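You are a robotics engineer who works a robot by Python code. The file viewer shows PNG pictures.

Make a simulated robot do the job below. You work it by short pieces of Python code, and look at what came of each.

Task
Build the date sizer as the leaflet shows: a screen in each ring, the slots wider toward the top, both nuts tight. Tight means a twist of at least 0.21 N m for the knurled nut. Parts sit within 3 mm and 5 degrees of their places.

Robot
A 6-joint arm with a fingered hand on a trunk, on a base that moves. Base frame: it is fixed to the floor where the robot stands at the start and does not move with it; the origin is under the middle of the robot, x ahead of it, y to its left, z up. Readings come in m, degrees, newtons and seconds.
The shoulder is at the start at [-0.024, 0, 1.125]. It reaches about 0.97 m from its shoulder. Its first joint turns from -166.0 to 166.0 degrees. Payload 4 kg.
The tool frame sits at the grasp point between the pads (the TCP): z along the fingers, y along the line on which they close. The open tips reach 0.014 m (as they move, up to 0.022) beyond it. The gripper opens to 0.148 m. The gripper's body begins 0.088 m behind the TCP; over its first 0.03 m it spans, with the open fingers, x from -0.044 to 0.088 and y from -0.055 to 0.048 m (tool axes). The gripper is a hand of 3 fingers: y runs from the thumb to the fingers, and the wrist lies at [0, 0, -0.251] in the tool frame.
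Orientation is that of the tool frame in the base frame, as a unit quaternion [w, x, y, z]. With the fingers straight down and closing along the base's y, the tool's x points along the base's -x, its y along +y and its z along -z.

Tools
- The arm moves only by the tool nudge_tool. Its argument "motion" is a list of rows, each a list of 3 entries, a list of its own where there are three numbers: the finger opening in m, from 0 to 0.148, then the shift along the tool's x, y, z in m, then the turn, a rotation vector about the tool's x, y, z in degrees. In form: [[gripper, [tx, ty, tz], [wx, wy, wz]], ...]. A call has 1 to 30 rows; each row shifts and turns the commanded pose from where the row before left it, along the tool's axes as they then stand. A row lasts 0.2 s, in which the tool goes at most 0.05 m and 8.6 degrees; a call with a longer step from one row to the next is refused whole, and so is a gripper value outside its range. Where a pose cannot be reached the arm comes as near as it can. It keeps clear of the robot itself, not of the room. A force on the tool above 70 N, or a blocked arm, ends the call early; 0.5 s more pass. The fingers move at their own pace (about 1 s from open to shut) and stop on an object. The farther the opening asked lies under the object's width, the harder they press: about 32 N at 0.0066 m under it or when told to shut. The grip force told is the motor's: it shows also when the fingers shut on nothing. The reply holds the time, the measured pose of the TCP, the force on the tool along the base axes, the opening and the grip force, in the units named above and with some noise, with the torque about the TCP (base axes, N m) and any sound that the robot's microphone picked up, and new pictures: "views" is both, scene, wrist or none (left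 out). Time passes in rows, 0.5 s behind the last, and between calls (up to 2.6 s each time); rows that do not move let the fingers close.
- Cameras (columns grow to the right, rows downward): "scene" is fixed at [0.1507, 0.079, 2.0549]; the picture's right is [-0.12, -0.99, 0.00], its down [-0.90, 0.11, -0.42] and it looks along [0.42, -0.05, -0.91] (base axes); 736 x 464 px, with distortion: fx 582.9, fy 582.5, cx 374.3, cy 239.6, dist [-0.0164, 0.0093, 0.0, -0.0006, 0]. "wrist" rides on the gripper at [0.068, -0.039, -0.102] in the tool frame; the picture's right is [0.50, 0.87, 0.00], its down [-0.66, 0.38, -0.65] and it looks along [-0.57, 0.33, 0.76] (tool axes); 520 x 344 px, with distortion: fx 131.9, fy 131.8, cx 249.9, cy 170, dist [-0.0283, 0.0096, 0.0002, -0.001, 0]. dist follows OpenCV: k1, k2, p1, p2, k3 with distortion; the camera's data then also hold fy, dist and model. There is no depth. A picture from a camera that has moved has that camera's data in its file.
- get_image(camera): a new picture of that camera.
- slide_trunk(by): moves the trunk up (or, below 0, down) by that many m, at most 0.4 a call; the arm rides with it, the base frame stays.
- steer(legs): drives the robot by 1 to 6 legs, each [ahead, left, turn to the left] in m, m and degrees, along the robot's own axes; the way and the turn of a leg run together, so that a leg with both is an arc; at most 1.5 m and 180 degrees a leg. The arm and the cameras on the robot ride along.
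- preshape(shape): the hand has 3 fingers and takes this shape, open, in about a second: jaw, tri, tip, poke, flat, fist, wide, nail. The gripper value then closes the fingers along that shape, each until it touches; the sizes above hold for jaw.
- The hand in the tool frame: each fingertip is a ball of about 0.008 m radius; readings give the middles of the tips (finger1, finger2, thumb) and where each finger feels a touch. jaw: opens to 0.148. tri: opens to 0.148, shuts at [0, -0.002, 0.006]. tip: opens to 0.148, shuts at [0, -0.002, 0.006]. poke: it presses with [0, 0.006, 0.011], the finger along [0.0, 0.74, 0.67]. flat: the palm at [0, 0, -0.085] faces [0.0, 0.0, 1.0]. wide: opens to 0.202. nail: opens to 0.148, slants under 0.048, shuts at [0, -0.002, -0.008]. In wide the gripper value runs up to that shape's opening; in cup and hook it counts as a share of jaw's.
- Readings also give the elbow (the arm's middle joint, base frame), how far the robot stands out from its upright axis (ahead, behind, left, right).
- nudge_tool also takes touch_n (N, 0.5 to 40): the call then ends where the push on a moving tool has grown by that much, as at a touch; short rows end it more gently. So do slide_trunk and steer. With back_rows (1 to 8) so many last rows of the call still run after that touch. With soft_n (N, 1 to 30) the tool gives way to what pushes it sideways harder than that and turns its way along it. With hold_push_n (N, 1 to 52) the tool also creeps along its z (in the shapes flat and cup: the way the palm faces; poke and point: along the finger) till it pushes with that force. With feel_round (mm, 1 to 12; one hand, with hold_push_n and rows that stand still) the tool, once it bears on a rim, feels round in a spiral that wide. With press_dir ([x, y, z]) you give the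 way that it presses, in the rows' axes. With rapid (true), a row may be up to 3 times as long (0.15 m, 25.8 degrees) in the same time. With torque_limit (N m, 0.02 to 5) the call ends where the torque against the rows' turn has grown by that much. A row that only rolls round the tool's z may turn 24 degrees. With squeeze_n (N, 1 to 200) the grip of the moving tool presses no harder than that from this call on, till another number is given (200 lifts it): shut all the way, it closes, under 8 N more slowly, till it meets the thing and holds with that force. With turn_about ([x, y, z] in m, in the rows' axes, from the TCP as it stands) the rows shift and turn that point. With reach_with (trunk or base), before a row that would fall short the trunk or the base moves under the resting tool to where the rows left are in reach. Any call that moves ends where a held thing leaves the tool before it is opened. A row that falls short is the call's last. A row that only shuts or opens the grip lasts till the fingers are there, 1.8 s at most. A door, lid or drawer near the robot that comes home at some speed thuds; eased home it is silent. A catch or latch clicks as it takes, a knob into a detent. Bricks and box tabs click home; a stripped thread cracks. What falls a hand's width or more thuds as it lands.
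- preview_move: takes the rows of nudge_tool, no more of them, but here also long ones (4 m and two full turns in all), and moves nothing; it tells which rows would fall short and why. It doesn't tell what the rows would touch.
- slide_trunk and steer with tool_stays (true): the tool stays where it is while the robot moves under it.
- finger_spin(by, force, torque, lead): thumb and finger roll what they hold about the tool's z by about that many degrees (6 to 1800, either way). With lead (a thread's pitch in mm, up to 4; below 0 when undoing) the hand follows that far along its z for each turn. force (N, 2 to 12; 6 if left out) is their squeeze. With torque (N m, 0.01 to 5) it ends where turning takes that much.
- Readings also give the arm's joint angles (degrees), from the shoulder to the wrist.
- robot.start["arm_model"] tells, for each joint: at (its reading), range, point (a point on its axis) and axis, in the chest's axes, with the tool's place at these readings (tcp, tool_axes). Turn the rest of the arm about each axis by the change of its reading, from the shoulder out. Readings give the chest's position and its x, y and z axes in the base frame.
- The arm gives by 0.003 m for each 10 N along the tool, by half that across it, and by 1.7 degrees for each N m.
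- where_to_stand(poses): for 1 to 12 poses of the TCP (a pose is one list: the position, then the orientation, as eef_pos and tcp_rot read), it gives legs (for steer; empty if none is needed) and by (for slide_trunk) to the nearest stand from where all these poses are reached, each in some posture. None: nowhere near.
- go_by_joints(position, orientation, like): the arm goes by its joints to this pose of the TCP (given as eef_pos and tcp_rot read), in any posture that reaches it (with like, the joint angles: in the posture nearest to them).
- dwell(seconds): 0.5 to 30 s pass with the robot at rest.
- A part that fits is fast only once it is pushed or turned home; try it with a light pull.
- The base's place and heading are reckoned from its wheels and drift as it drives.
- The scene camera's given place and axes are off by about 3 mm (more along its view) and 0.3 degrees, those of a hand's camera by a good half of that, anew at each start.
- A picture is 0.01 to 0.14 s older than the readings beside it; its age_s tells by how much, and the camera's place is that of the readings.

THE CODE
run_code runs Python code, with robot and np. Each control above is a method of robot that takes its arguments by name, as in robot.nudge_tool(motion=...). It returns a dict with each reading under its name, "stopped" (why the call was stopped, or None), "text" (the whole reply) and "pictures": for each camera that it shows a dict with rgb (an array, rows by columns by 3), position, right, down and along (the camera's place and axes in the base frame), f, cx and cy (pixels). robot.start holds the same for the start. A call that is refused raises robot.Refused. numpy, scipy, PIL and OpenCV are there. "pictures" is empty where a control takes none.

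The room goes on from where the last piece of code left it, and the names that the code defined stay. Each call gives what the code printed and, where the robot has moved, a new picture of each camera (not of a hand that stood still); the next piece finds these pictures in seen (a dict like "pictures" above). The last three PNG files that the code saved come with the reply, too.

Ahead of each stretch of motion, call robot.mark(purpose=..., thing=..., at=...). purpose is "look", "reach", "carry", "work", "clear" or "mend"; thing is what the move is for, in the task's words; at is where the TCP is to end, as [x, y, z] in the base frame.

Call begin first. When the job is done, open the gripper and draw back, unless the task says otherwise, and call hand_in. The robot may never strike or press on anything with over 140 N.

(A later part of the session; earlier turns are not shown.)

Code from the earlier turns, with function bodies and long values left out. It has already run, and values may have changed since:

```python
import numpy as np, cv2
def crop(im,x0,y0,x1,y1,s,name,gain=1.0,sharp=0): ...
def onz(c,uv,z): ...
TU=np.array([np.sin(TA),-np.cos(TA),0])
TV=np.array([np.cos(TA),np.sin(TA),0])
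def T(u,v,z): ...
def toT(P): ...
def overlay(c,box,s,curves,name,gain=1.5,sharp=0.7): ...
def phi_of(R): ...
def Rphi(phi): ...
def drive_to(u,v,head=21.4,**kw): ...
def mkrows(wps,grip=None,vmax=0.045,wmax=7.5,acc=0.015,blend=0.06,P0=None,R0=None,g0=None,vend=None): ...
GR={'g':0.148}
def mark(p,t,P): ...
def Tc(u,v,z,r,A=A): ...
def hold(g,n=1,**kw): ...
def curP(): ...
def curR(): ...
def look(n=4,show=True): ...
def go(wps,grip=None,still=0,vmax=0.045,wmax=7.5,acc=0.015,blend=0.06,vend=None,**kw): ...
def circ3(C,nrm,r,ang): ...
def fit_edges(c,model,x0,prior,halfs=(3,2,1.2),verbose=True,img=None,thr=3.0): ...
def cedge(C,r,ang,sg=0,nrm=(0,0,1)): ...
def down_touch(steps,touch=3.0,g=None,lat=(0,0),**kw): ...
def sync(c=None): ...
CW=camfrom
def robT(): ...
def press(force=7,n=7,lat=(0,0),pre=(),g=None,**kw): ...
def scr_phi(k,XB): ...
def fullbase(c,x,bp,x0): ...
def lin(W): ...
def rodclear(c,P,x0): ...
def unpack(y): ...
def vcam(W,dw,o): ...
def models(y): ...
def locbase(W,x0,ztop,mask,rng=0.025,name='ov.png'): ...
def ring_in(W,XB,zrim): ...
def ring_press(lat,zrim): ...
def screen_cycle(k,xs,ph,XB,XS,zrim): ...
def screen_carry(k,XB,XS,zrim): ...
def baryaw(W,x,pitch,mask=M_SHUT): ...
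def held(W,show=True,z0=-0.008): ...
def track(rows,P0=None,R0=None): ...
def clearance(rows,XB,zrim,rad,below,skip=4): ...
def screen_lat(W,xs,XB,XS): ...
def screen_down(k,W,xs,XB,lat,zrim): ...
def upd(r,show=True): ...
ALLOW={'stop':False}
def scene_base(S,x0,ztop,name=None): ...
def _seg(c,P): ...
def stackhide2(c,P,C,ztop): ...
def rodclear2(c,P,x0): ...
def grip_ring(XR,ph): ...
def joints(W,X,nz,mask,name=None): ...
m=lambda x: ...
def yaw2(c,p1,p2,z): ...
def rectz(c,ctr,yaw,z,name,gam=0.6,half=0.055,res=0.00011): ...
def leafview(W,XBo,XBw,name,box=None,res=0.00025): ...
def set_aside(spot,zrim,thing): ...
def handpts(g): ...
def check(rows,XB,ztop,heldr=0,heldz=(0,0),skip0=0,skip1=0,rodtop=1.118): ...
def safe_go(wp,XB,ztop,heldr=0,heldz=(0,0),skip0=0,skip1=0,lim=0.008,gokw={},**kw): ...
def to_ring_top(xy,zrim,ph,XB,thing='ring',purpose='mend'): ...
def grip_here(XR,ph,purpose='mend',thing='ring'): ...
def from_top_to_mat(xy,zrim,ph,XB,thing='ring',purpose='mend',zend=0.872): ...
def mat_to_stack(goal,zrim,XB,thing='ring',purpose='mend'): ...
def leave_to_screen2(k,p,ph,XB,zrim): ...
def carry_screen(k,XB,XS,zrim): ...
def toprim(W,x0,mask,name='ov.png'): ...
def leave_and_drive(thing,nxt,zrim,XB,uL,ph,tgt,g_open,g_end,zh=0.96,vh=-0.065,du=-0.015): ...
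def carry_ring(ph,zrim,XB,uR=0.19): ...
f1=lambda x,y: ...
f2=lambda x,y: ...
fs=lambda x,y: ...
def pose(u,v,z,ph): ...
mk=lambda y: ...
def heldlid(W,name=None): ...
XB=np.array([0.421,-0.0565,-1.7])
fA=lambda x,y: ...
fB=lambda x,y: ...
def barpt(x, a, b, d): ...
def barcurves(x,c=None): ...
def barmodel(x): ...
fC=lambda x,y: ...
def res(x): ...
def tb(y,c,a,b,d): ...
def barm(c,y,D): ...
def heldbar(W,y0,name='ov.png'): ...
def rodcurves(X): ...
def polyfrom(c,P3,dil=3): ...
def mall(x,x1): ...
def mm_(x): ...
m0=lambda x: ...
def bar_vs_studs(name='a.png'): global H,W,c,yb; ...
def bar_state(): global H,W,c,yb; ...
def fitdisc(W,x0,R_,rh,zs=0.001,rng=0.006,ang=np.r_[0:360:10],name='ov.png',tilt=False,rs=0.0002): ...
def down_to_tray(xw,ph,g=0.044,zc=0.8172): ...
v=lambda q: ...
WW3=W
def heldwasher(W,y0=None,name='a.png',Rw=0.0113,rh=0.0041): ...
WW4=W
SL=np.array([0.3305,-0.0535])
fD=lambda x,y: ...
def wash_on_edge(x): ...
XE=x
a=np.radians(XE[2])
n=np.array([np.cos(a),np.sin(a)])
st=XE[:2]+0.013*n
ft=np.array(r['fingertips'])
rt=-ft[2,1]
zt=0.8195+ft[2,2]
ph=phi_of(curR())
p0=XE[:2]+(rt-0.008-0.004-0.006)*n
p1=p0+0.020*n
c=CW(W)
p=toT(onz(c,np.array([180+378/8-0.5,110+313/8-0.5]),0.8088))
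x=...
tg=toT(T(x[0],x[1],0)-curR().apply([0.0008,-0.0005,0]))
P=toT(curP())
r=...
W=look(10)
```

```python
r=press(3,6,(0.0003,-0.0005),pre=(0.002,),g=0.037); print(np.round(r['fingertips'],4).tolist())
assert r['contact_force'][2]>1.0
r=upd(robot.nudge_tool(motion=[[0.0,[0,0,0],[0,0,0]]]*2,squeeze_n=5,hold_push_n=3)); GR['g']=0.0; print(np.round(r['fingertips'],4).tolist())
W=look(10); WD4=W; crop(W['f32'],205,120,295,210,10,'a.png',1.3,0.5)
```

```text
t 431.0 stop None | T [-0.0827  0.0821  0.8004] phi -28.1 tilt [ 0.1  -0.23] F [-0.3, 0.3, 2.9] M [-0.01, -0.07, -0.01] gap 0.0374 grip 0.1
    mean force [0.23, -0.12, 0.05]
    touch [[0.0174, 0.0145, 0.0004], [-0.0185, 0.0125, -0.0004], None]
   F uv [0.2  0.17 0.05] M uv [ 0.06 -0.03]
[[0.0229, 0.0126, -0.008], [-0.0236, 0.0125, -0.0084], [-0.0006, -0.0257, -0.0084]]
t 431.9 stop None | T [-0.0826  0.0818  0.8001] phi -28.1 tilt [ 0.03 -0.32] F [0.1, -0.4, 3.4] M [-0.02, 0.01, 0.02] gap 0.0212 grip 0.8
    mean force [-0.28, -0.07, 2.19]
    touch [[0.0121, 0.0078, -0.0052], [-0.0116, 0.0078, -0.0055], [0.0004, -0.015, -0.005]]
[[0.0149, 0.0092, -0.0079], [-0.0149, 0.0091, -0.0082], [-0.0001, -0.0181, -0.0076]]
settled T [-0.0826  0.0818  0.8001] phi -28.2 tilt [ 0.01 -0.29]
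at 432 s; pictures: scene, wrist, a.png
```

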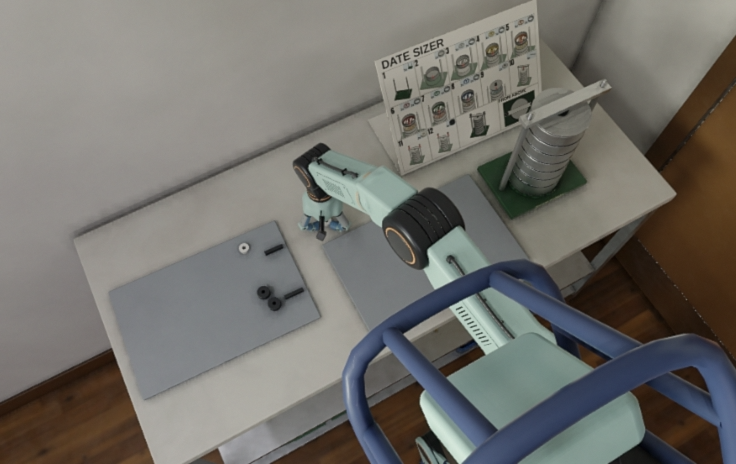

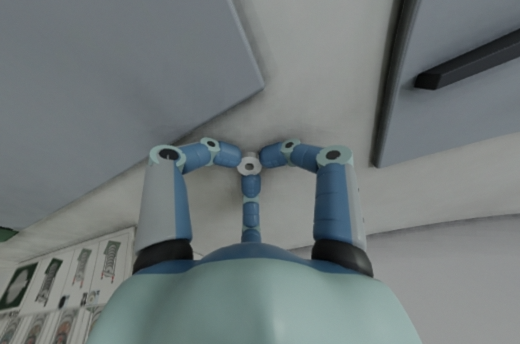

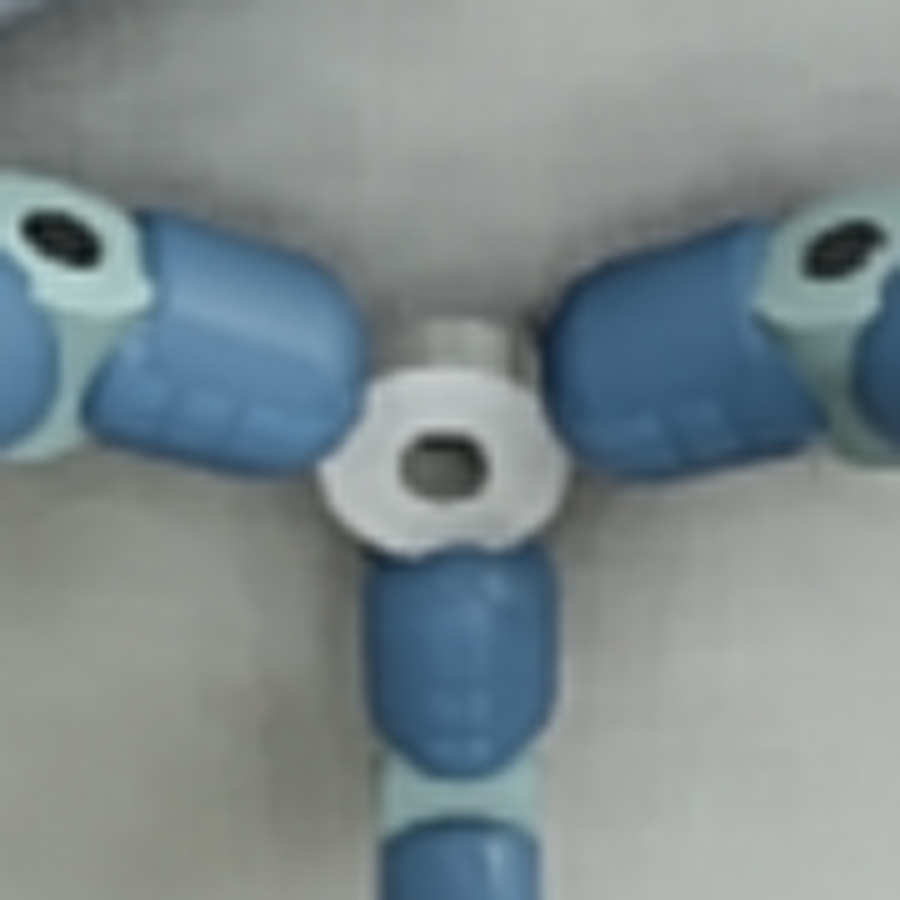

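```python
r=upd(robot.nudge_tool(motion=[[0.0,[0,0,0],[0,0,0]]]*2,hold_push_n=3)); print(np.round(r['fingertips'],4).tolist())
W=look(8); y0=np.array([0.001,-0.001,-0.0083,0,0]); yw0=heldwasher(W,y0,name=None)
r=upd(robot.nudge_tool(motion=[[0.0,[0,0,-0.006],[0,0,0]],[0.0,[0,0,-0.006],[0,0,0]]])); print(np.round(r['fingertips'],4).tolist())
W=look(8); yw=heldwasher(W,yw0,name=None); Wa=W
r=upd(robot.dwell(seconds=2.0)); print(np.round(r['fingertips'],4).tolist())
W=look(8); yw=heldwasher(W,yw0)
```

```text
t 432.6 stop None | T [-0.0817  0.0809  0.7997] phi -28.1 tilt [ 0.03 -0.32] F [-0.1, -0.3, 1.8] M [-0.03, -0.01, -0.02] gap 0.0199 grip 4.6
    mean force [0.0, 0.28, 1.88]
    touch [[0.0101, 0.0036, -0.0083], [-0.0111, 0.0054, -0.0067], [-0.0008, -0.0134, -0.0073]]
[[0.0142, 0.0076, -0.0096], [-0.0145, 0.0081, -0.0091], [-0.0001, -0.0182, -0.0081]]
settled T [-0.0817  0.0809  0.7997] phi -28.2 tilt [ 0.   -0.28]
  edges [(24, 24, 0.09), (7, 7, 0.09), (9, 9, 0.01), (9, 9, 0.09), (7, 7, 0.2)]
washer in tool [ 0.0015 -0.0023 -0.0083 -1.1477 -0.3843]
t 433.3 stop None | T [-0.0817  0.082   0.8091] phi -28.1 tilt [ 0.03 -0.32] F [-0.3, 0.0, 0.1] M [-0.02, -0.02, -0.02] gap 0.0194 grip 5.0
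    touch [[0.0088, 0.0037, -0.0089], [-0.0101, 0.0046, -0.0077], [-0.0012, -0.0118, -0.009]]
[[0.0142, 0.0076, -0.0096], [-0.0141, 0.0085, -0.0094], [0.0001, -0.0181, -0.0072]]
settled T [-0.0817  0.082   0.8091] phi -28.1 tilt [-0.06 -0.33]
  edges [(24, 24, 0.1), (7, 7, 0.09), (9, 9, 0.01), (9, 9, 0.08), (7, 7, 0.11)]
washer in tool [ 0.0016 -0.0023 -0.0082 -1.1325 -0.2804]
t 435.3 stop None | T [-0.0816  0.0819  0.8089] phi -28.1 tilt [ 0.03 -0.32] F [0.8, -0.8, 0.9] M [0.06, -0.02, 0.0] gap 0.0193 grip 5.1
    mean force [0.16, -0.03, 0.0]
    touch [[0.0083, 0.0041, -0.0096], [-0.0102, 0.0039, -0.0087], [-0.0009, -0.0128, -0.0075]]
[[0.0142, 0.0076, -0.0096], [-0.0156, 0.0081, -0.0091], [0.0001, -0.0181, -0.0072]]
settled T [-0.0816  0.0819  0.8089] phi -28.1 tilt [-0.05 -0.37]
  edges [(24, 24, 0.09), (7, 7, 0.01), (9, 9, 0.09), (9, 9, 0.09), (7, 7, 0.1)]
washer in tool [ 0.0014 -0.0024 -0.008  -1.6086 -0.6515]
at 435 s; pictures: scene, wrist, a.png
```

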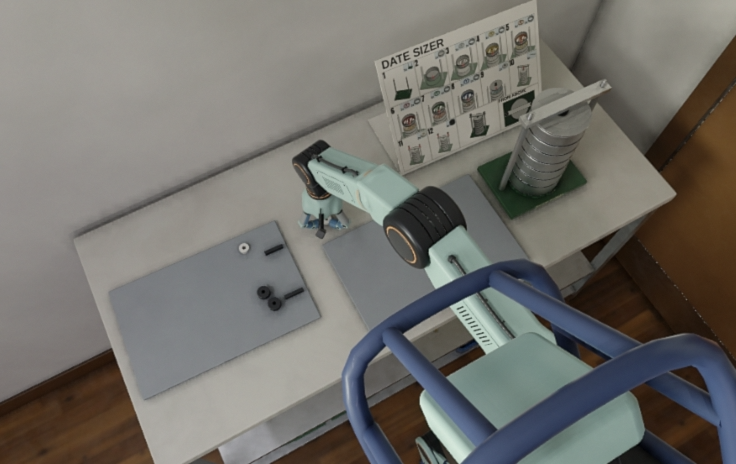

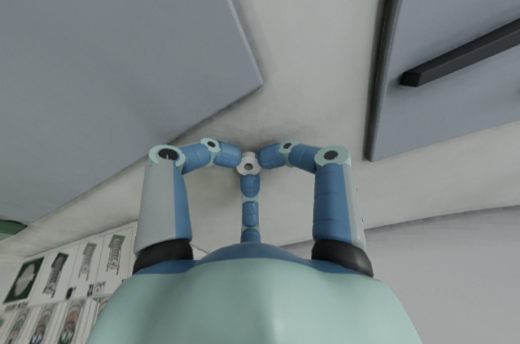

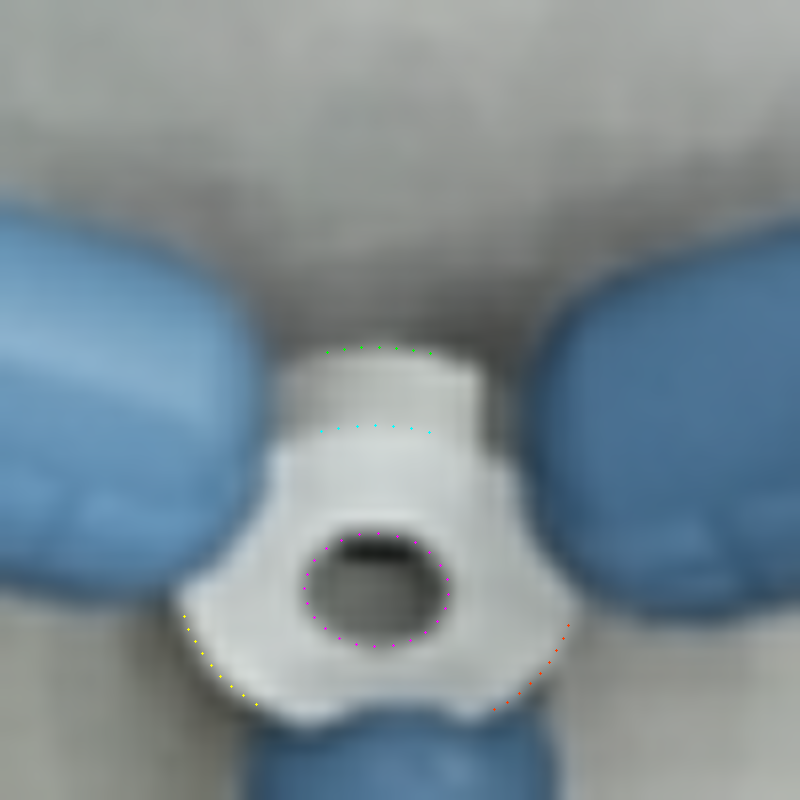

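```python
def holepx(W,p0):
    g=W['f32'].mean(2); g=cv2.resize(g,None,fx=4,fy=4,interpolation=cv2.INTER_CUBIC); p=(np.array(p0)+0.5)*4-0.5
    for it in range(3):
        Y,X=np.mgrid[int(p[1])-26:int(p[1])+27,int(p[0])-26:int(p[0])+27]; d=np.hypot(X-p[0],(Y-p[1])*1.25); v_=g[Y,X]
        hi=np.median(v_[(d>22)&(d<26)]); lo=np.percentile(v_[d<12],80); w_=np.clip((hi-v_)/(hi-lo),0,1)*(d<24); w_=np.clip((w_-0.3)/0.4,0,1)
        p=np.array([(w_*X).sum(),(w_*Y).sum()])/w_.sum()
    return ((p+0.5)/4-0.5).round(2), round(w_.sum()/16,1)
p0=(225+378/16-0.5,130+590/16-0.5)
for w_ in (WD4,Wa,W): print(holepx(w_,p0))
for w_ in (WW3,WW4): print('old grip',holepx(w_,(248.6,155.7)))
```

```text
(array([249.09, 166.21]), np.float32(52.3))
(array([248.48, 166.35]), np.float32(53.8))
(array([248.23, 166.3 ]), np.float32(53.6))
old grip (array([248.81, 155.81]), np.float32(46.9))
old grip (array([248.89, 155.5 ]), np.float32(45.7))
at 435 s; pictures: none, as the robot has not moved
```

```python
sync(); P=toT(curP()); ph=-28; relW=np.array([0.0012,-0.0023,0]); q=Rphi(ph).apply(relW); tg=SL-[q@TU,q@TV]
mark('carry','washer',T(tg[0],tg[1],1.097))
wp=[(T(P[0]+0.004,P[1]-0.004,0.85),None),(T(0.24,-0.05,1.15),ph),(T(tg[0],tg[1],1.15),ph),(T(tg[0],tg[1],1.139),ph)]
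rows=mkrows(wp,grip=0.0,blend=0.04,acc=0.007,vmax=0.038,vend=0.004); tr=np.array([toT(p_) for p_,_ in track(rows)]); print(tr[tr[:,0]>0.05].round(3)[:6].tolist())
r=safe_go(wp,XB,1.097,heldr=0.012,heldz=(-0.008,0.0),grip=0.0,blend=0.04,acc=0.007,vmax=0.038,vend=0.004,lim=0.004); print(np.round(r['fingertips'],4).tolist())
W=look(10); WW5=W; print(holepx(W,p0)); yw=heldwasher(W,yw0,name=None); c=CW(W)
def studcurves(s): return [Tc(s[0],s[1],1.114,0.003,np.r_[0:360:20]),Tc(s[0],s[1],1.097,0.0046,np.r_[0:360:20])]
overlay(c,(215,110,285,185),13,studcurves(SL),'ov.png',1.4,0.4)
```

```text
[[0.068, 0.019, 0.988], [0.094, 0.009, 1.012], [0.12, -0.002, 1.037], [0.146, -0.012, 1.061], [0.172, -0.023, 1.086], [0.198, -0.033, 1.11]]
rows 21 clearance {'rod': 0.006, 'stack': 0.0343}
t 440.0 stop None | T [ 0.3302 -0.0517  1.138 ] phi -28.0 tilt [-0.26  0.22] F [-0.6, 0.0, -0.7] M [-0.01, 0.0, -0.02] gap 0.0194 grip 5.1
    touch [[0.0095, 0.0044, -0.0092], [-0.0095, 0.0041, -0.0083], [-0.0004, -0.0121, -0.0082]]
[[0.0136, 0.0066, -0.0089], [-0.0147, 0.0084, -0.0089], [-0.0002, -0.0176, -0.0089]]
settled T [ 0.3302 -0.0517  1.138 ] phi -28.0 tilt [-0.13  0.33]
(array([248.67, 167.18]), np.float32(40.7))
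  edges [(17, 24, 0.08), (5, 7, 0.08), (7, 9, 0.22), (8, 9, 0.12), (3, 7, 0.29)]
washer in tool [ 0.002  -0.0024 -0.0086  0.4132  0.4233]
at 440 s; pictures: scene, wrist, ov.png
```

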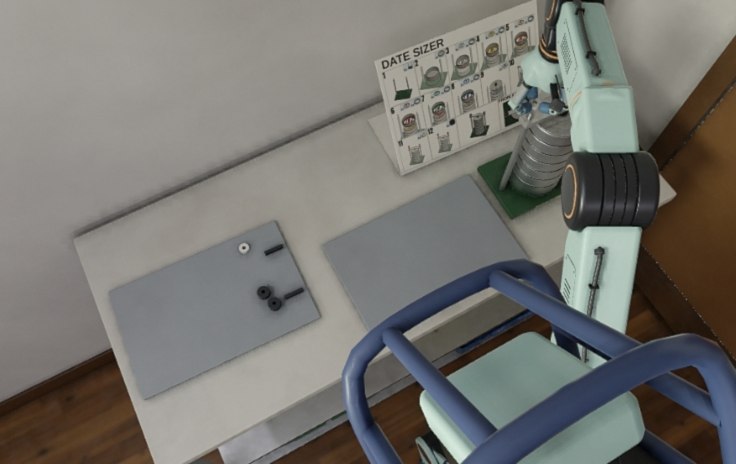

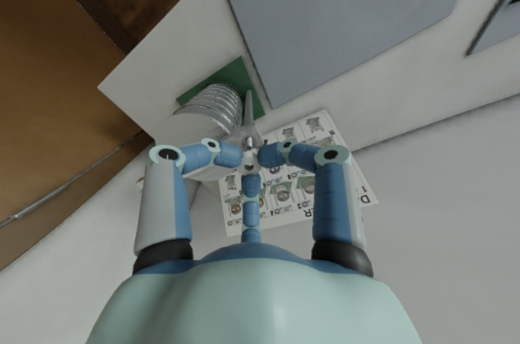

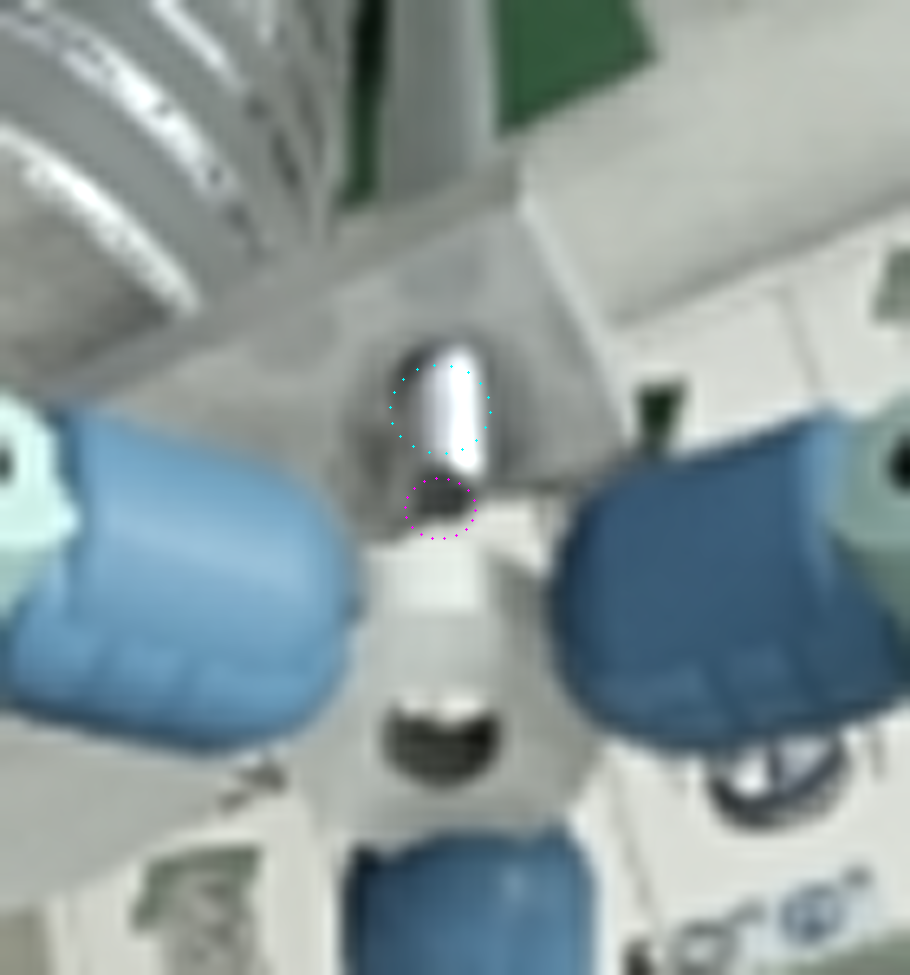

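```python
st_=toT(onz(c,np.array([215+441/13-0.5,110+493/13-0.5]),1.114)); wb=toT(c['P']+c['R'].apply([0.0016,-0.0023,0])); lat=(st_-wb)[:2]; print(st_.round(4),wb.round(4),lat.round(4))
P=toT(curP()); mark('work','washer',T(P[0]+lat[0],P[1]+lat[1],1.097))
r=go([(T(P[0]+lat[0],P[1]+lat[1],1.1175),None)],grip=0.0,vmax=0.008,acc=0.005,vend=0.002)
W=look(10); WW6=W; c=CW(W); overlay(c,(220,120,280,185),14,studcurves(st_),'ov.png',1.4,0.4); print(toT(c['P']+c['R'].apply([0.0016,-0.0023,0])).round(4))
```

```text
[ 0.3297 -0.0549  1.114 ] [ 0.33   -0.0545  1.138 ] [-0.0003 -0.0003]
t 441.0 stop None | T [ 0.33   -0.0533  1.1175] phi -28.0 tilt [-0.19  0.31] F [-0.5, 0.6, -0.1] M [0.02, -0.06, -0.01] gap 0.0194 grip 4.9
    touch [[0.0087, 0.0033, -0.0092], [-0.0106, 0.0042, -0.0092], [-0.0012, -0.012, -0.0094]]
settled T [ 0.33   -0.0533  1.1175] phi -28.1 tilt [-0.1   0.36]
[ 0.3299 -0.0561  1.1175]
at 441 s; pictures: scene, wrist, ov.png
```

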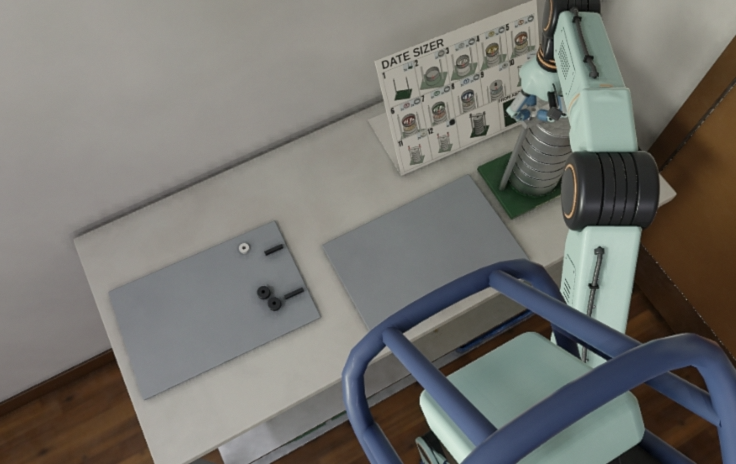

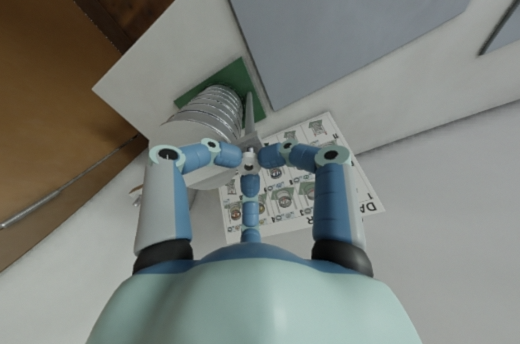

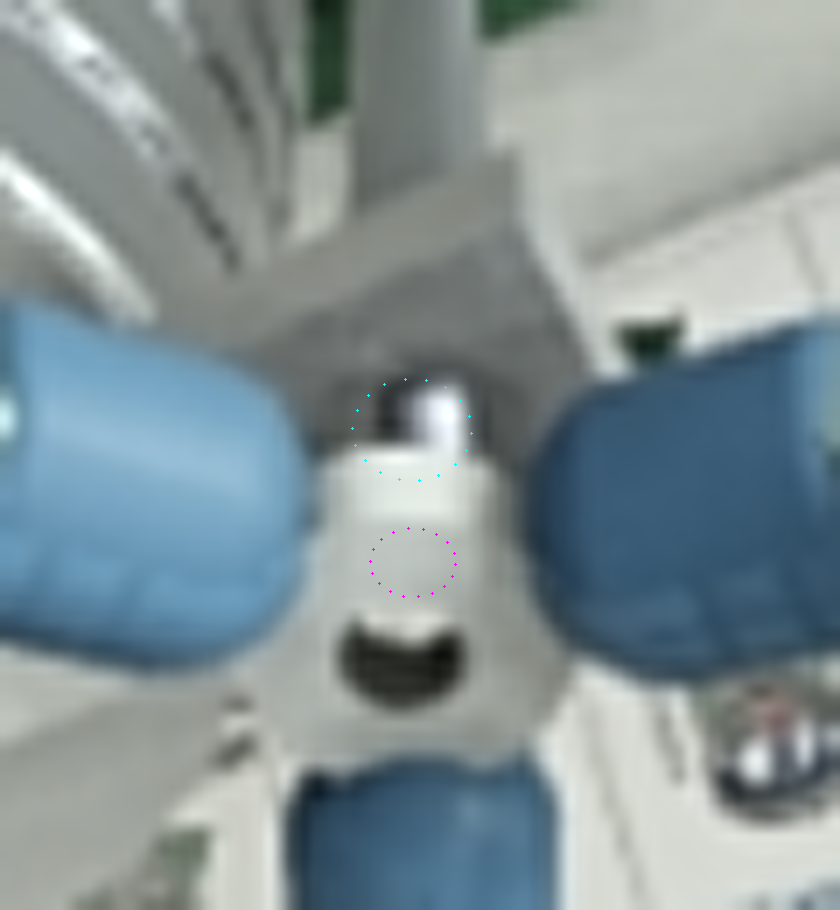

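```python
ALLOW['stop']=True
r=down_touch([0.0003,0.0012,0.002,0.002,0.002,0.003,0.003,0.003,0.003,0.002,0.001],touch=2.2,g=0.0,lat=(-0.0009,0.0009))
ALLOW['stop']=False
W=look(10); c=CW(W); crop(W['f32'],220,120,280,190,13,'a.png',1.4,0.4); print(np.round(r['fingertips'],4).tolist())
```

```text
t 443.7 stop stopped in row 11: the force on the tool changed by as much as was asked; the commanded pose now lies on the row's line, as far along as the tool got | T [ 0.3291 -0.0518  1.0981] phi -28.0 tilt [-0.19  0.31] F [0.0, -1.0, 0.3] M [0.02, 0.02, 0.01] gap 0.0195 grip 5.1
    touch [[0.009, 0.0032, -0.008], [-0.0101, 0.0039, -0.0087], [0.0006, -0.0129, -0.0078]]
    stopped in row 11 the force on the tool changed by as much as was asked; the commanded pose now lies on the row's line, as far along as the tool got
settled T [ 0.3291 -0.0518  1.0981] phi -28.1 tilt [-0.15  0.33]
[[0.0142, 0.0079, -0.0092], [-0.0138, 0.008, -0.0089], [-0.0002, -0.0176, -0.0089]]
at 444 s; pictures: scene, wrist, a.png
```

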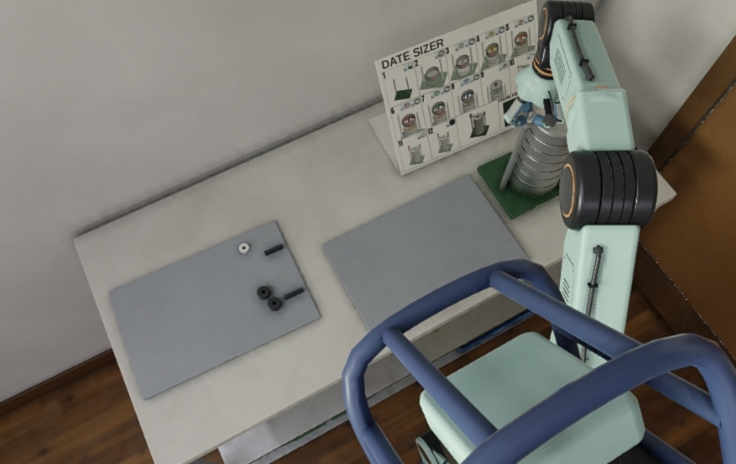

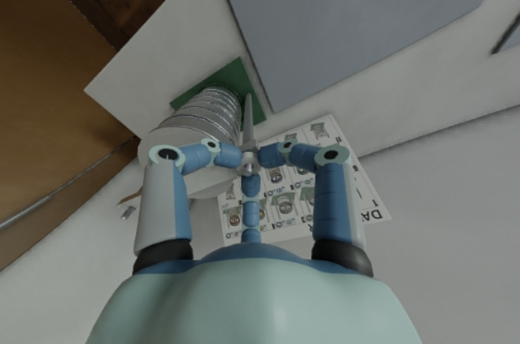

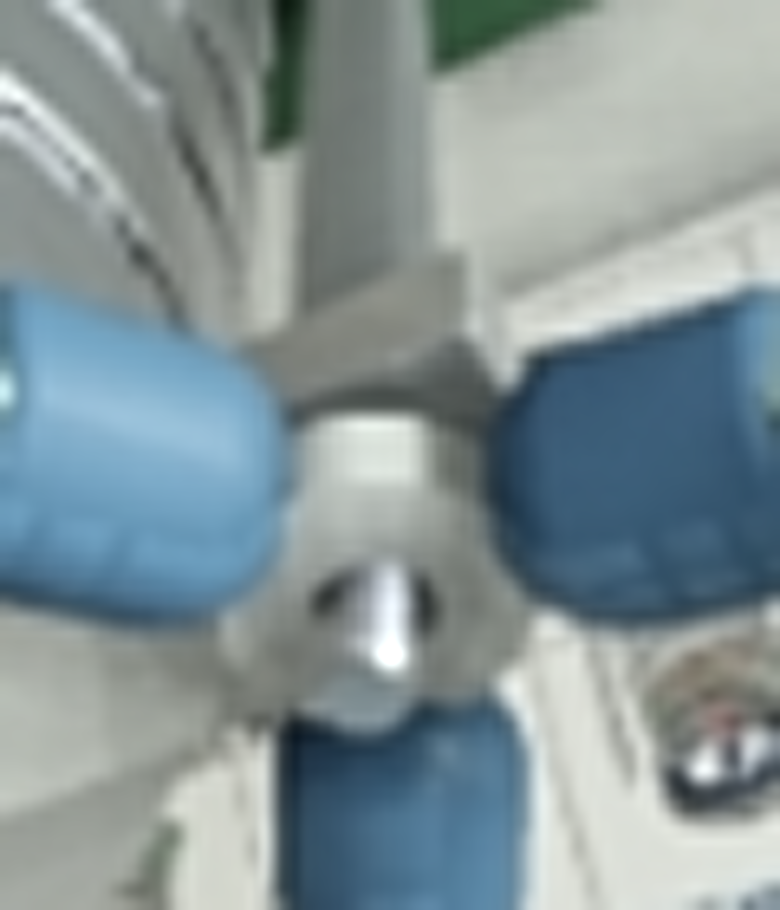

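```python
P=toT(curP()); rb,h=robT(); mark('clear','washer',T(P[0],P[1],1.14))
r=hold(0.037); print(r.get('touch'),np.round(r['fingertips'],4).tolist()); assert abs(r['contact_force'][2])<3
W2=np.array([-0.285,0.102,0.8166]); uL=-0.11; ph=-74; ue=W2[0]+(rb[0]-uL)
mark('reach','washer',T(W2[0],W2[1],0.8085))
wp=[(T(P[0],P[1],1.142),None,0.037),(T(0.25,P[1],1.142),-33,0.037),(T(0.05,0.0,0.99),-55,0.037),(T(ue,W2[1]-0.003,0.85),ph,0.037)]
r=safe_go(wp,XB,1.097,grip=0.037,blend=0.025,acc=0.012,vend=0.007,skip0=2,lim=-0.01)
Q=toT(r['eef_pos']); assert np.linalg.norm(Q-[ue,W2[1]-0.003,0.85])<0.012
r=drive_to(uL+0.004,-0.54,head=21.4)
W=look(10); xw=fitdisc(W,W2,0.0113,0.004,zs=0.0007,rs=0.0002,rng=0.012)
```

```text
t 444.9 stop None | T [ 0.3289 -0.0517  1.0979] phi -28.0 tilt [-0.19  0.31] F [0.7, 0.5, -0.9] M [-0.02, 0.03, -0.01] gap 0.0368 grip 0.0
    mean force [-0.03, -0.12, 0.25]
None [[0.0227, 0.0129, -0.0085], [-0.0229, 0.0131, -0.0082], [-0.0001, -0.0273, -0.0089]]
rows 18 clearance {'rod': 0.007, 'stack': 0.0303}
t 449.0 stop None | T [-0.1371  0.0972  0.8497] phi -73.7 tilt [ 0.05 -0.1 ] F [-0.9, -1.0, 0.6] M [-0.01, 0.02, 0.0] gap 0.0367 grip 0.1
t 451.0 stop None | T [-0.2836  0.1022  0.8493] phi -73.7 tilt [-0.05 -0.15] F [0.3, 0.2, -0.8] M [0.04, 0.04, -0.02] gap 0.0367 grip 0.1
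leg [ 0.005  0.145 -0.1  ] robot T [-0.1078 -0.5382  0.    ] 21.7 out [0.699, 0.278, 0.334, 0.26]
settled T [-0.2836  0.1022  0.8493] phi -73.6 tilt [-0.07 -0.1 ]
  edges [(36, 36, 0.07), (18, 18, 0.03)]
disc [-0.2886  0.1084  0.8167  0.0114  0.0041] rel tool [0.0064 0.0049 0.0326]
at 451 s; pictures: scene, wrist, ov.png
```

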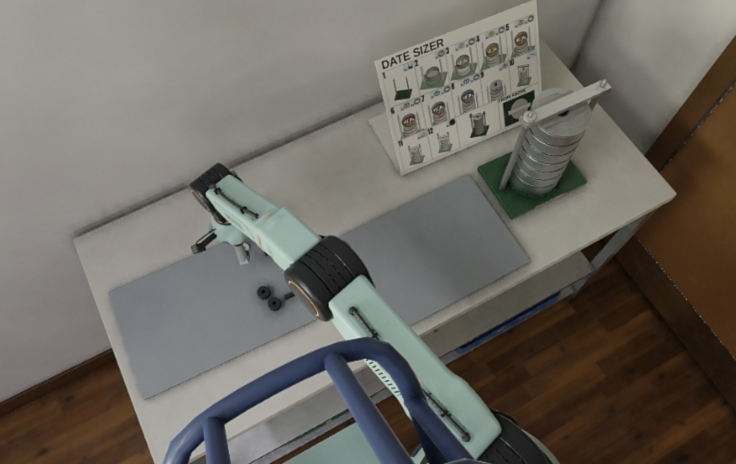

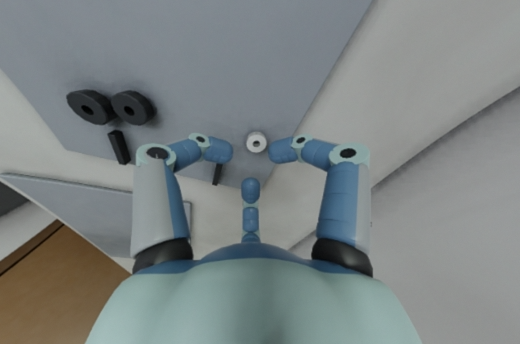

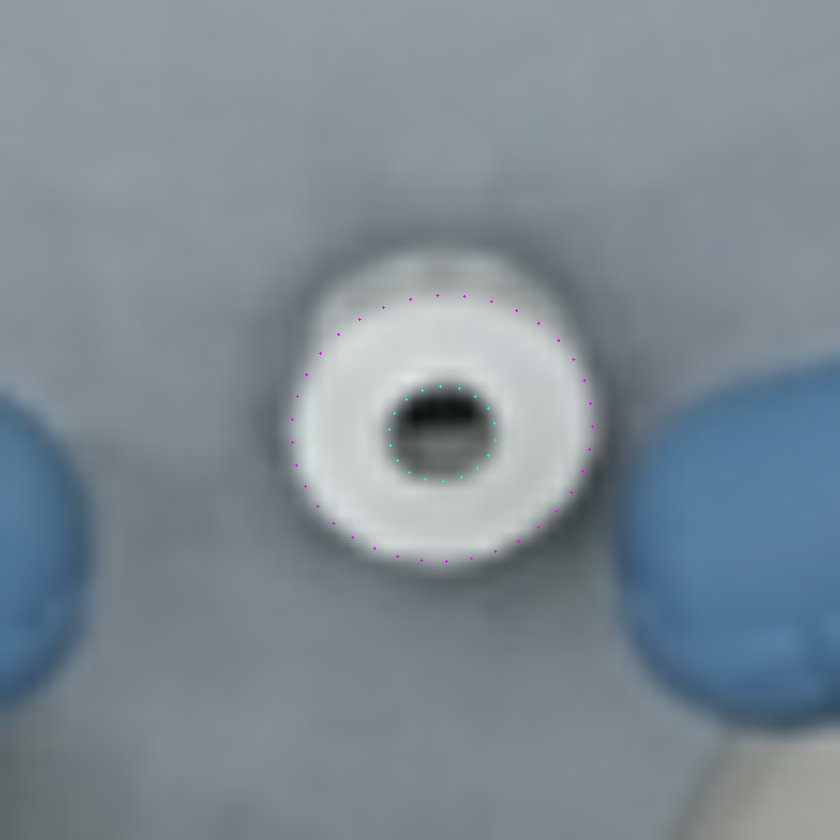

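```python
sync(); tg=toT(T(xw[0],xw[1],0)-curR().apply([0.001,-0.0015,0])); mark('reach','washer',T(tg[0],tg[1],0.8085))
r=go([(T(tg[0],tg[1],0.832),None),(T(tg[0],tg[1],0.8155),None)],grip=0.037,vmax=0.012,acc=0.006,blend=0.008,vend=0.004); assert not r.get('touch')
W=look(6); xw2=fitdisc(W,xw[:3],0.0113,0.004,zs=0.0007,rs=0.0001,rng=0.003,name=None)
e=T(*xw2[:3])-(curP()+curR().apply([0.001,-0.0015,0])); lat=np.array([e@TU,e@TV]); print(lat.round(4)); assert np.abs(lat).max()<0.004
r=press(3,5,lat*0.8,pre=(0.002,),g=0.037); assert r['contact_force'][2]>1.0
r=upd(robot.nudge_tool(motion=[[0.0,[0,0,0],[0,0,0]]]*6,squeeze_n=5,hold_push_n=3)); GR['g']=0.0; print(np.round(r['fingertips'],4).tolist())
W=look(8); yw0=heldwasher(W,np.array([0.0015,-0.002,-0.0083,0,0])); Wa=W
```

```text
t 452.3 stop None | T [-0.2874  0.1081  0.813 ] phi -73.7 tilt [ 0.11 -0.2 ] F [0.6, 0.9, 0.6] M [-0.01, 0.0, 0.01] gap 0.0367 grip 0.1
settled T [-0.2874  0.1081  0.813 ] phi -73.6 tilt [-0.05 -0.31]
  edges [(36, 36, 0.08), (18, 18, 0.05)]
disc [-0.2896  0.1072  0.8165  0.0113  0.004 ] rel tool [ 0.002  -0.0014 -0.0035]
[-0.001   0.0003]
t 453.8 stop None | T [-0.2871  0.1091  0.8072] phi -73.7 tilt [ 0.11 -0.2 ] F [-0.7, 0.6, 3.4] M [0.04, -0.01, 0.02] gap 0.0377 grip 0.3
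    mean force [-0.28, 0.15, 1.22]
    touch [[0.018, 0.0128, -0.0006], [-0.0176, 0.0119, -0.0005], [0.0009, -0.0259, -0.0014]]
   F uv [-0.24 -0.21  1.22] M uv [0.02 0.03]
t 455.2 stop None | T [-0.287   0.1089  0.8068] phi -73.7 tilt [ 0.11 -0.2 ] F [-0.8, 0.6, 2.0] M [0.04, -0.03, -0.01] gap 0.0201 grip 4.8
    mean force [0.03, 0.05, 3.0]
    touch [[0.0107, 0.0055, -0.0074], [-0.011, 0.006, -0.0074], [-0.0005, -0.0128, -0.0058]]
[[0.0136, 0.0082, -0.0097], [-0.0138, 0.0097, -0.0088], [0.0, -0.0177, -0.0097]]
settled T [-0.287   0.1089  0.8068] phi -73.6 tilt [ 0.05 -0.1 ]
  edges [(24, 24, 0.09), (7, 7, 0.02), (9, 9, 0.01), (9, 9, 0.09), (7, 7, 0.09)]
washer in tool [ 0.0018 -0.0019 -0.0085 -1.2835 -0.7533]
at 455 s; pictures: scene, wrist, a.png
```

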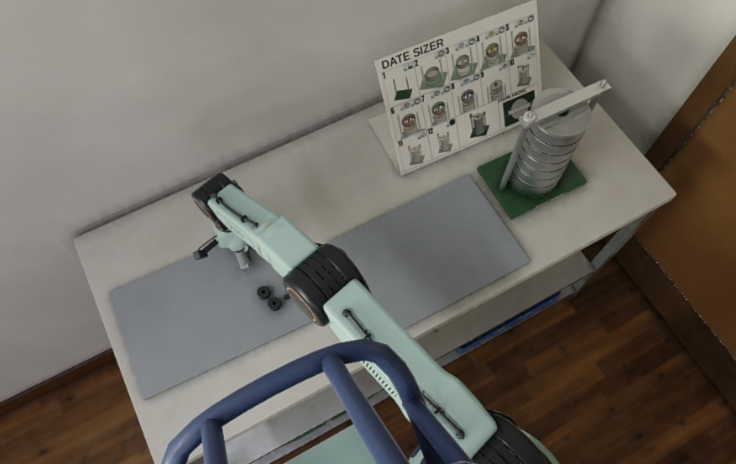

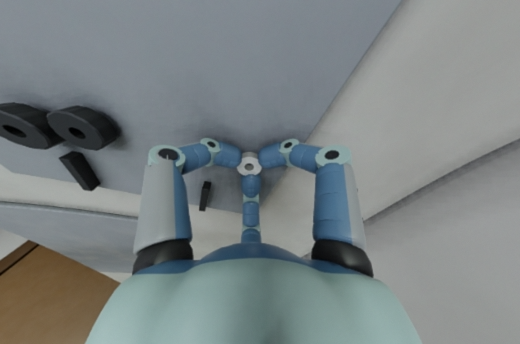

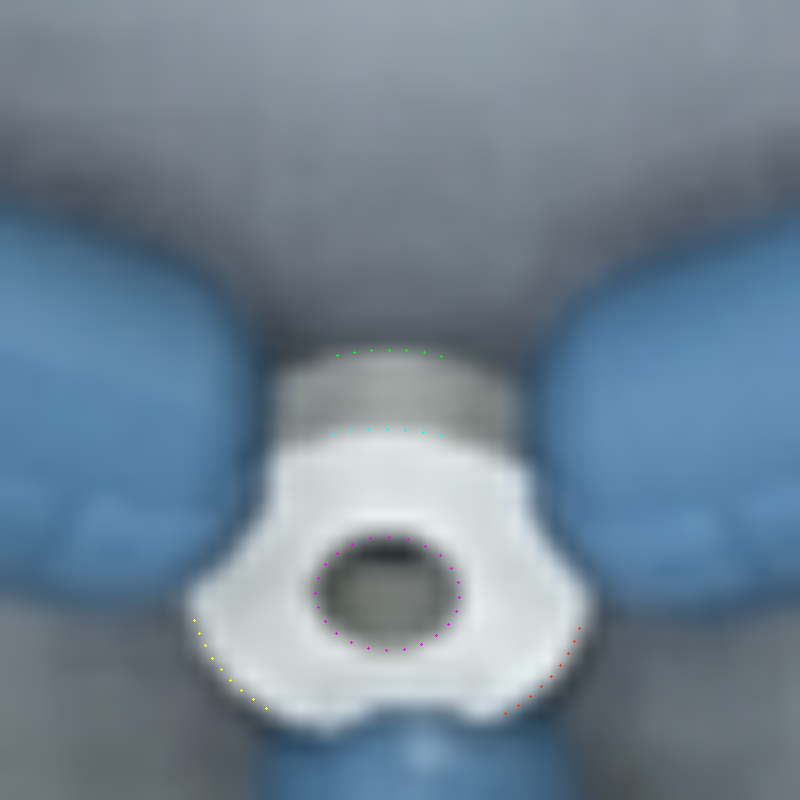

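```python
SR=np.array([0.5105,-0.0588]); mark('carry','washer',T(SR[0],SR[1],1.097))
sync(); P=toT(curP())
r=go([(T(P[0],P[1],P[2]+0.035),None)],grip=0.0,vmax=0.008,acc=0.005,vend=0.006)
W=look(6,False); print(holepx(Wa,(249,166.3)),holepx(W,(249,166.3))); assert len(r.get('touch',[]))==3 and r['finger_gap']>0.018
r=drive_to(0.128,-0.54,head=21.4)
W=look(6,False); hp=holepx(W,(249,166.3)); print(hp); assert len(r.get('touch',[]))==3 and r['finger_gap']>0.018 and hp[0][1]>165.6
sync(); P=toT(curP()); ph=-74; relW=np.array([0.0017,-0.002,0]); q=Rphi(ph).apply(relW); tg=SR-[q@TU,q@TV]
wp=[(T(0.22,-0.06,1.155),ph),(T(tg[0],tg[1],1.155),ph),(T(tg[0],tg[1],1.14),ph)]
kw=dict(grip=0.0,blend=0.04,acc=0.007,vmax=0.038,vend=0.004)
rows=mkrows(wp,**kw); tr=np.array([toT(p_) for p_,_ in track(rows)]); print(tr[tr[:,0]>0.03].round(3)[:6].tolist()); print(robot.preview_move(motion=rows[:30])['text'])
```

```text
t 456.6 stop None | T [-0.2859  0.109   0.8422] phi -73.7 tilt [ 0.05 -0.1 ] F [-0.7, 0.2, 1.1] M [-0.01, 0.01, 0.01] gap 0.0196 grip 5.4
    touch [[0.0098, 0.005, -0.0087], [-0.0099, 0.0045, -0.0082], [-0.001, -0.0117, -0.0093]]
(array([248.6 , 166.41]), np.float32(54.5)) (array([248.74, 166.65]), np.float32(53.6))
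t 459.4 stop None | T [-0.0331  0.1085  0.8417] phi -74.6 tilt [ 0.   -0.26] F [-0.9, 0.5, -0.3] M [-0.01, 0.02, 0.01] gap 0.019 grip 5.4
    touch [[0.0089, 0.0048, -0.0084], [-0.0087, 0.0051, -0.0074], [-0.0011, -0.0123, -0.0093]]
leg [-0.002 -0.236 -0.3  ] robot T [ 0.1384 -0.5385  0.    ] 20.5 out [0.701, 0.278, 0.336, 0.26]
(array([248.49, 166.55]), np.float32(47.3))
[[0.048, 0.055, 0.942], [0.069, 0.041, 0.968], [0.09, 0.026, 0.995], [0.112, 0.012, 1.021], [0.133, -0.002, 1.048], [0.155, -0.017, 1.074]]
every row is in reach
fingertips at the last pose, as now bent (base frame): [[0.889, -0.483, 1.149], [0.893, -0.512, 1.148], [0.865, -0.5, 1.149]]
at 459 s; pictures: scene, wrist
```

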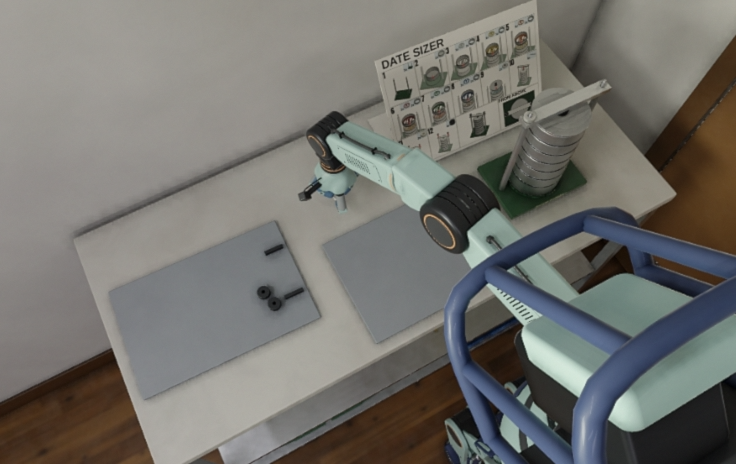

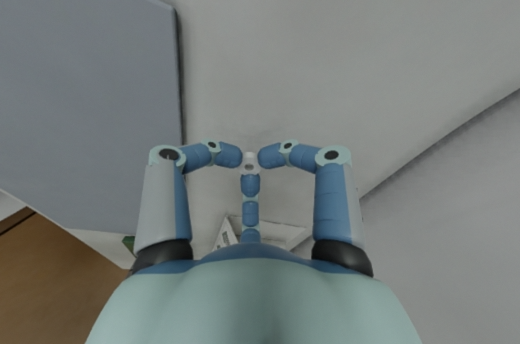

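```python
mark('carry','washer',T(tg[0],tg[1],1.097))
wp=[(T(0.05,0.005,0.965),ph)]+wp
r=go(wp,**kw); print(r['joint angles'])
W=look(10); WW7=W; print(holepx(W,(249,166.3))); yw=heldwasher(W,yw0,name=None); c=CW(W)
overlay(c,(215,110,285,185),13,studcurves(SR),'ov.png',1.4,0.4)
```

```text
t 464.7 stop None | T [ 0.5132 -0.0567  1.1407] phi -73.7 tilt [-0.1  -0.05] F [-0.6, -0.3, 0.2] M [-0.04, -0.03, -0.01] gap 0.0195 grip 4.7
    touch [[0.009, 0.004, -0.0089], [-0.0099, 0.0047, -0.008], [0.0007, -0.0123, -0.009]]
[38.1, 37.1, 0.0, 50.1, 4.7, 86.9, -24.8]
settled T [ 0.5132 -0.0567  1.1407] phi -73.9 tilt [ 0.01 -0.02]
(array([248.63, 166.16]), np.float32(47.7))
  edges [(21, 24, 0.08), (7, 7, 0.1), (9, 9, 0.09), (9, 9, 0.07), (7, 7, 0.08)]
washer in tool [ 0.002  -0.0022 -0.0086 -1.3023  0.9291]
at 465 s; pictures: scene, wrist, ov.png
```

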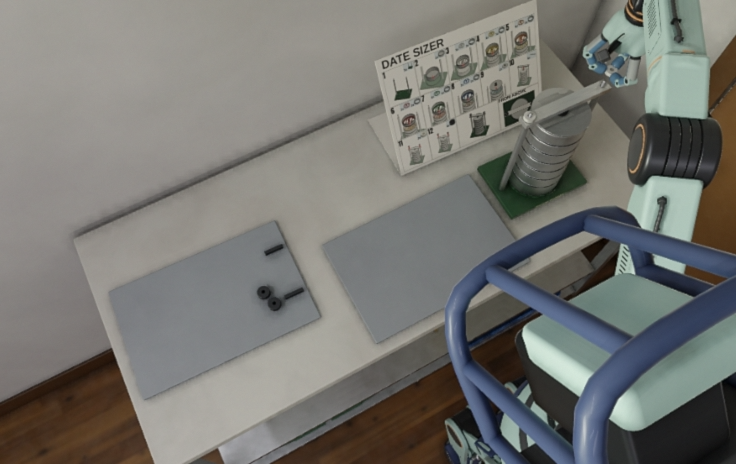

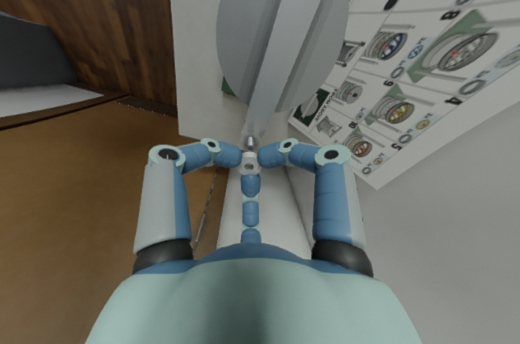

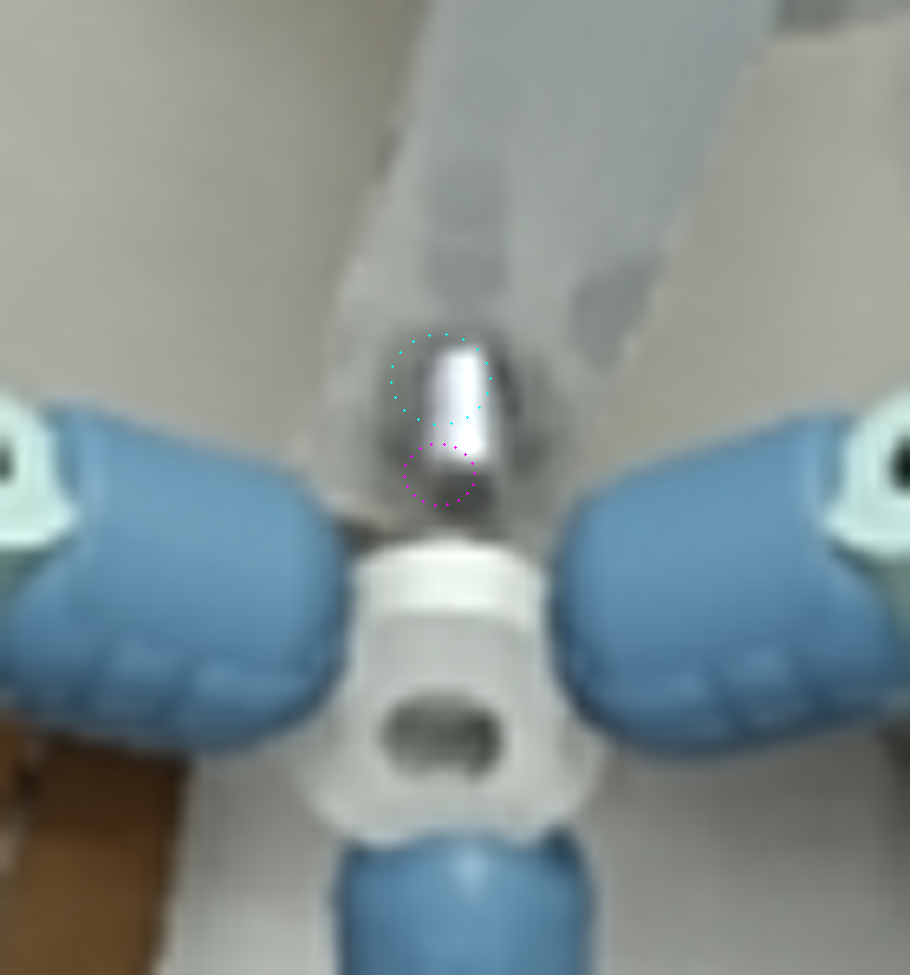

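```python
st_=toT(onz(c,np.array([215+459/13-0.5,110+492/13-0.5]),1.114)); wb=toT(c['P']+c['R'].apply([0.0018,-0.0022,0])); lat=(st_-wb)[:2]; print(st_.round(4),wb.round(4),lat.round(4))
P=toT(curP()); mark('work','washer',T(P[0]+lat[0],P[1]+lat[1],1.097))
r=go([(T(P[0]+lat[0],P[1]+lat[1],1.1178),None)],grip=0.0,vmax=0.008,acc=0.005,vend=0.002)
W=look(10); WW8=W; c=CW(W); overlay(c,(220,120,280,185),14,studcurves(st_)+[circ3(c['P']+c['R'].apply([0.0018,-0.0022,0])*[1,1,0]-[0,0,c['P'][2]-1.097],(0,0,1),0.004,np.r_[0:360:20])],'ov.png',1.4,0.4); print(toT(c['P']+c['R'].apply([0.0018,-0.0022,0])).round(4))
```

```text
[ 0.5116 -0.0567  1.114 ] [ 0.5109 -0.0584  1.1407] [0.0007 0.0016]
t 466.0 stop None | T [ 0.5139 -0.0565  1.1188] phi -73.7 tilt [-0.1  -0.05] F [0.3, 0.3, 0.2] M [0.01, -0.03, -0.01] gap 0.0185 grip 5.3
    touch [[0.0082, 0.0047, -0.0078], [-0.0098, 0.0045, -0.0082], [-0.0011, -0.0122, -0.0082]]
settled T [ 0.5139 -0.0565  1.1188] phi -73.9 tilt [-0.04 -0.07]
[ 0.5116 -0.0582  1.1188]
at 466 s; pictures: scene, wrist, ov.png
```

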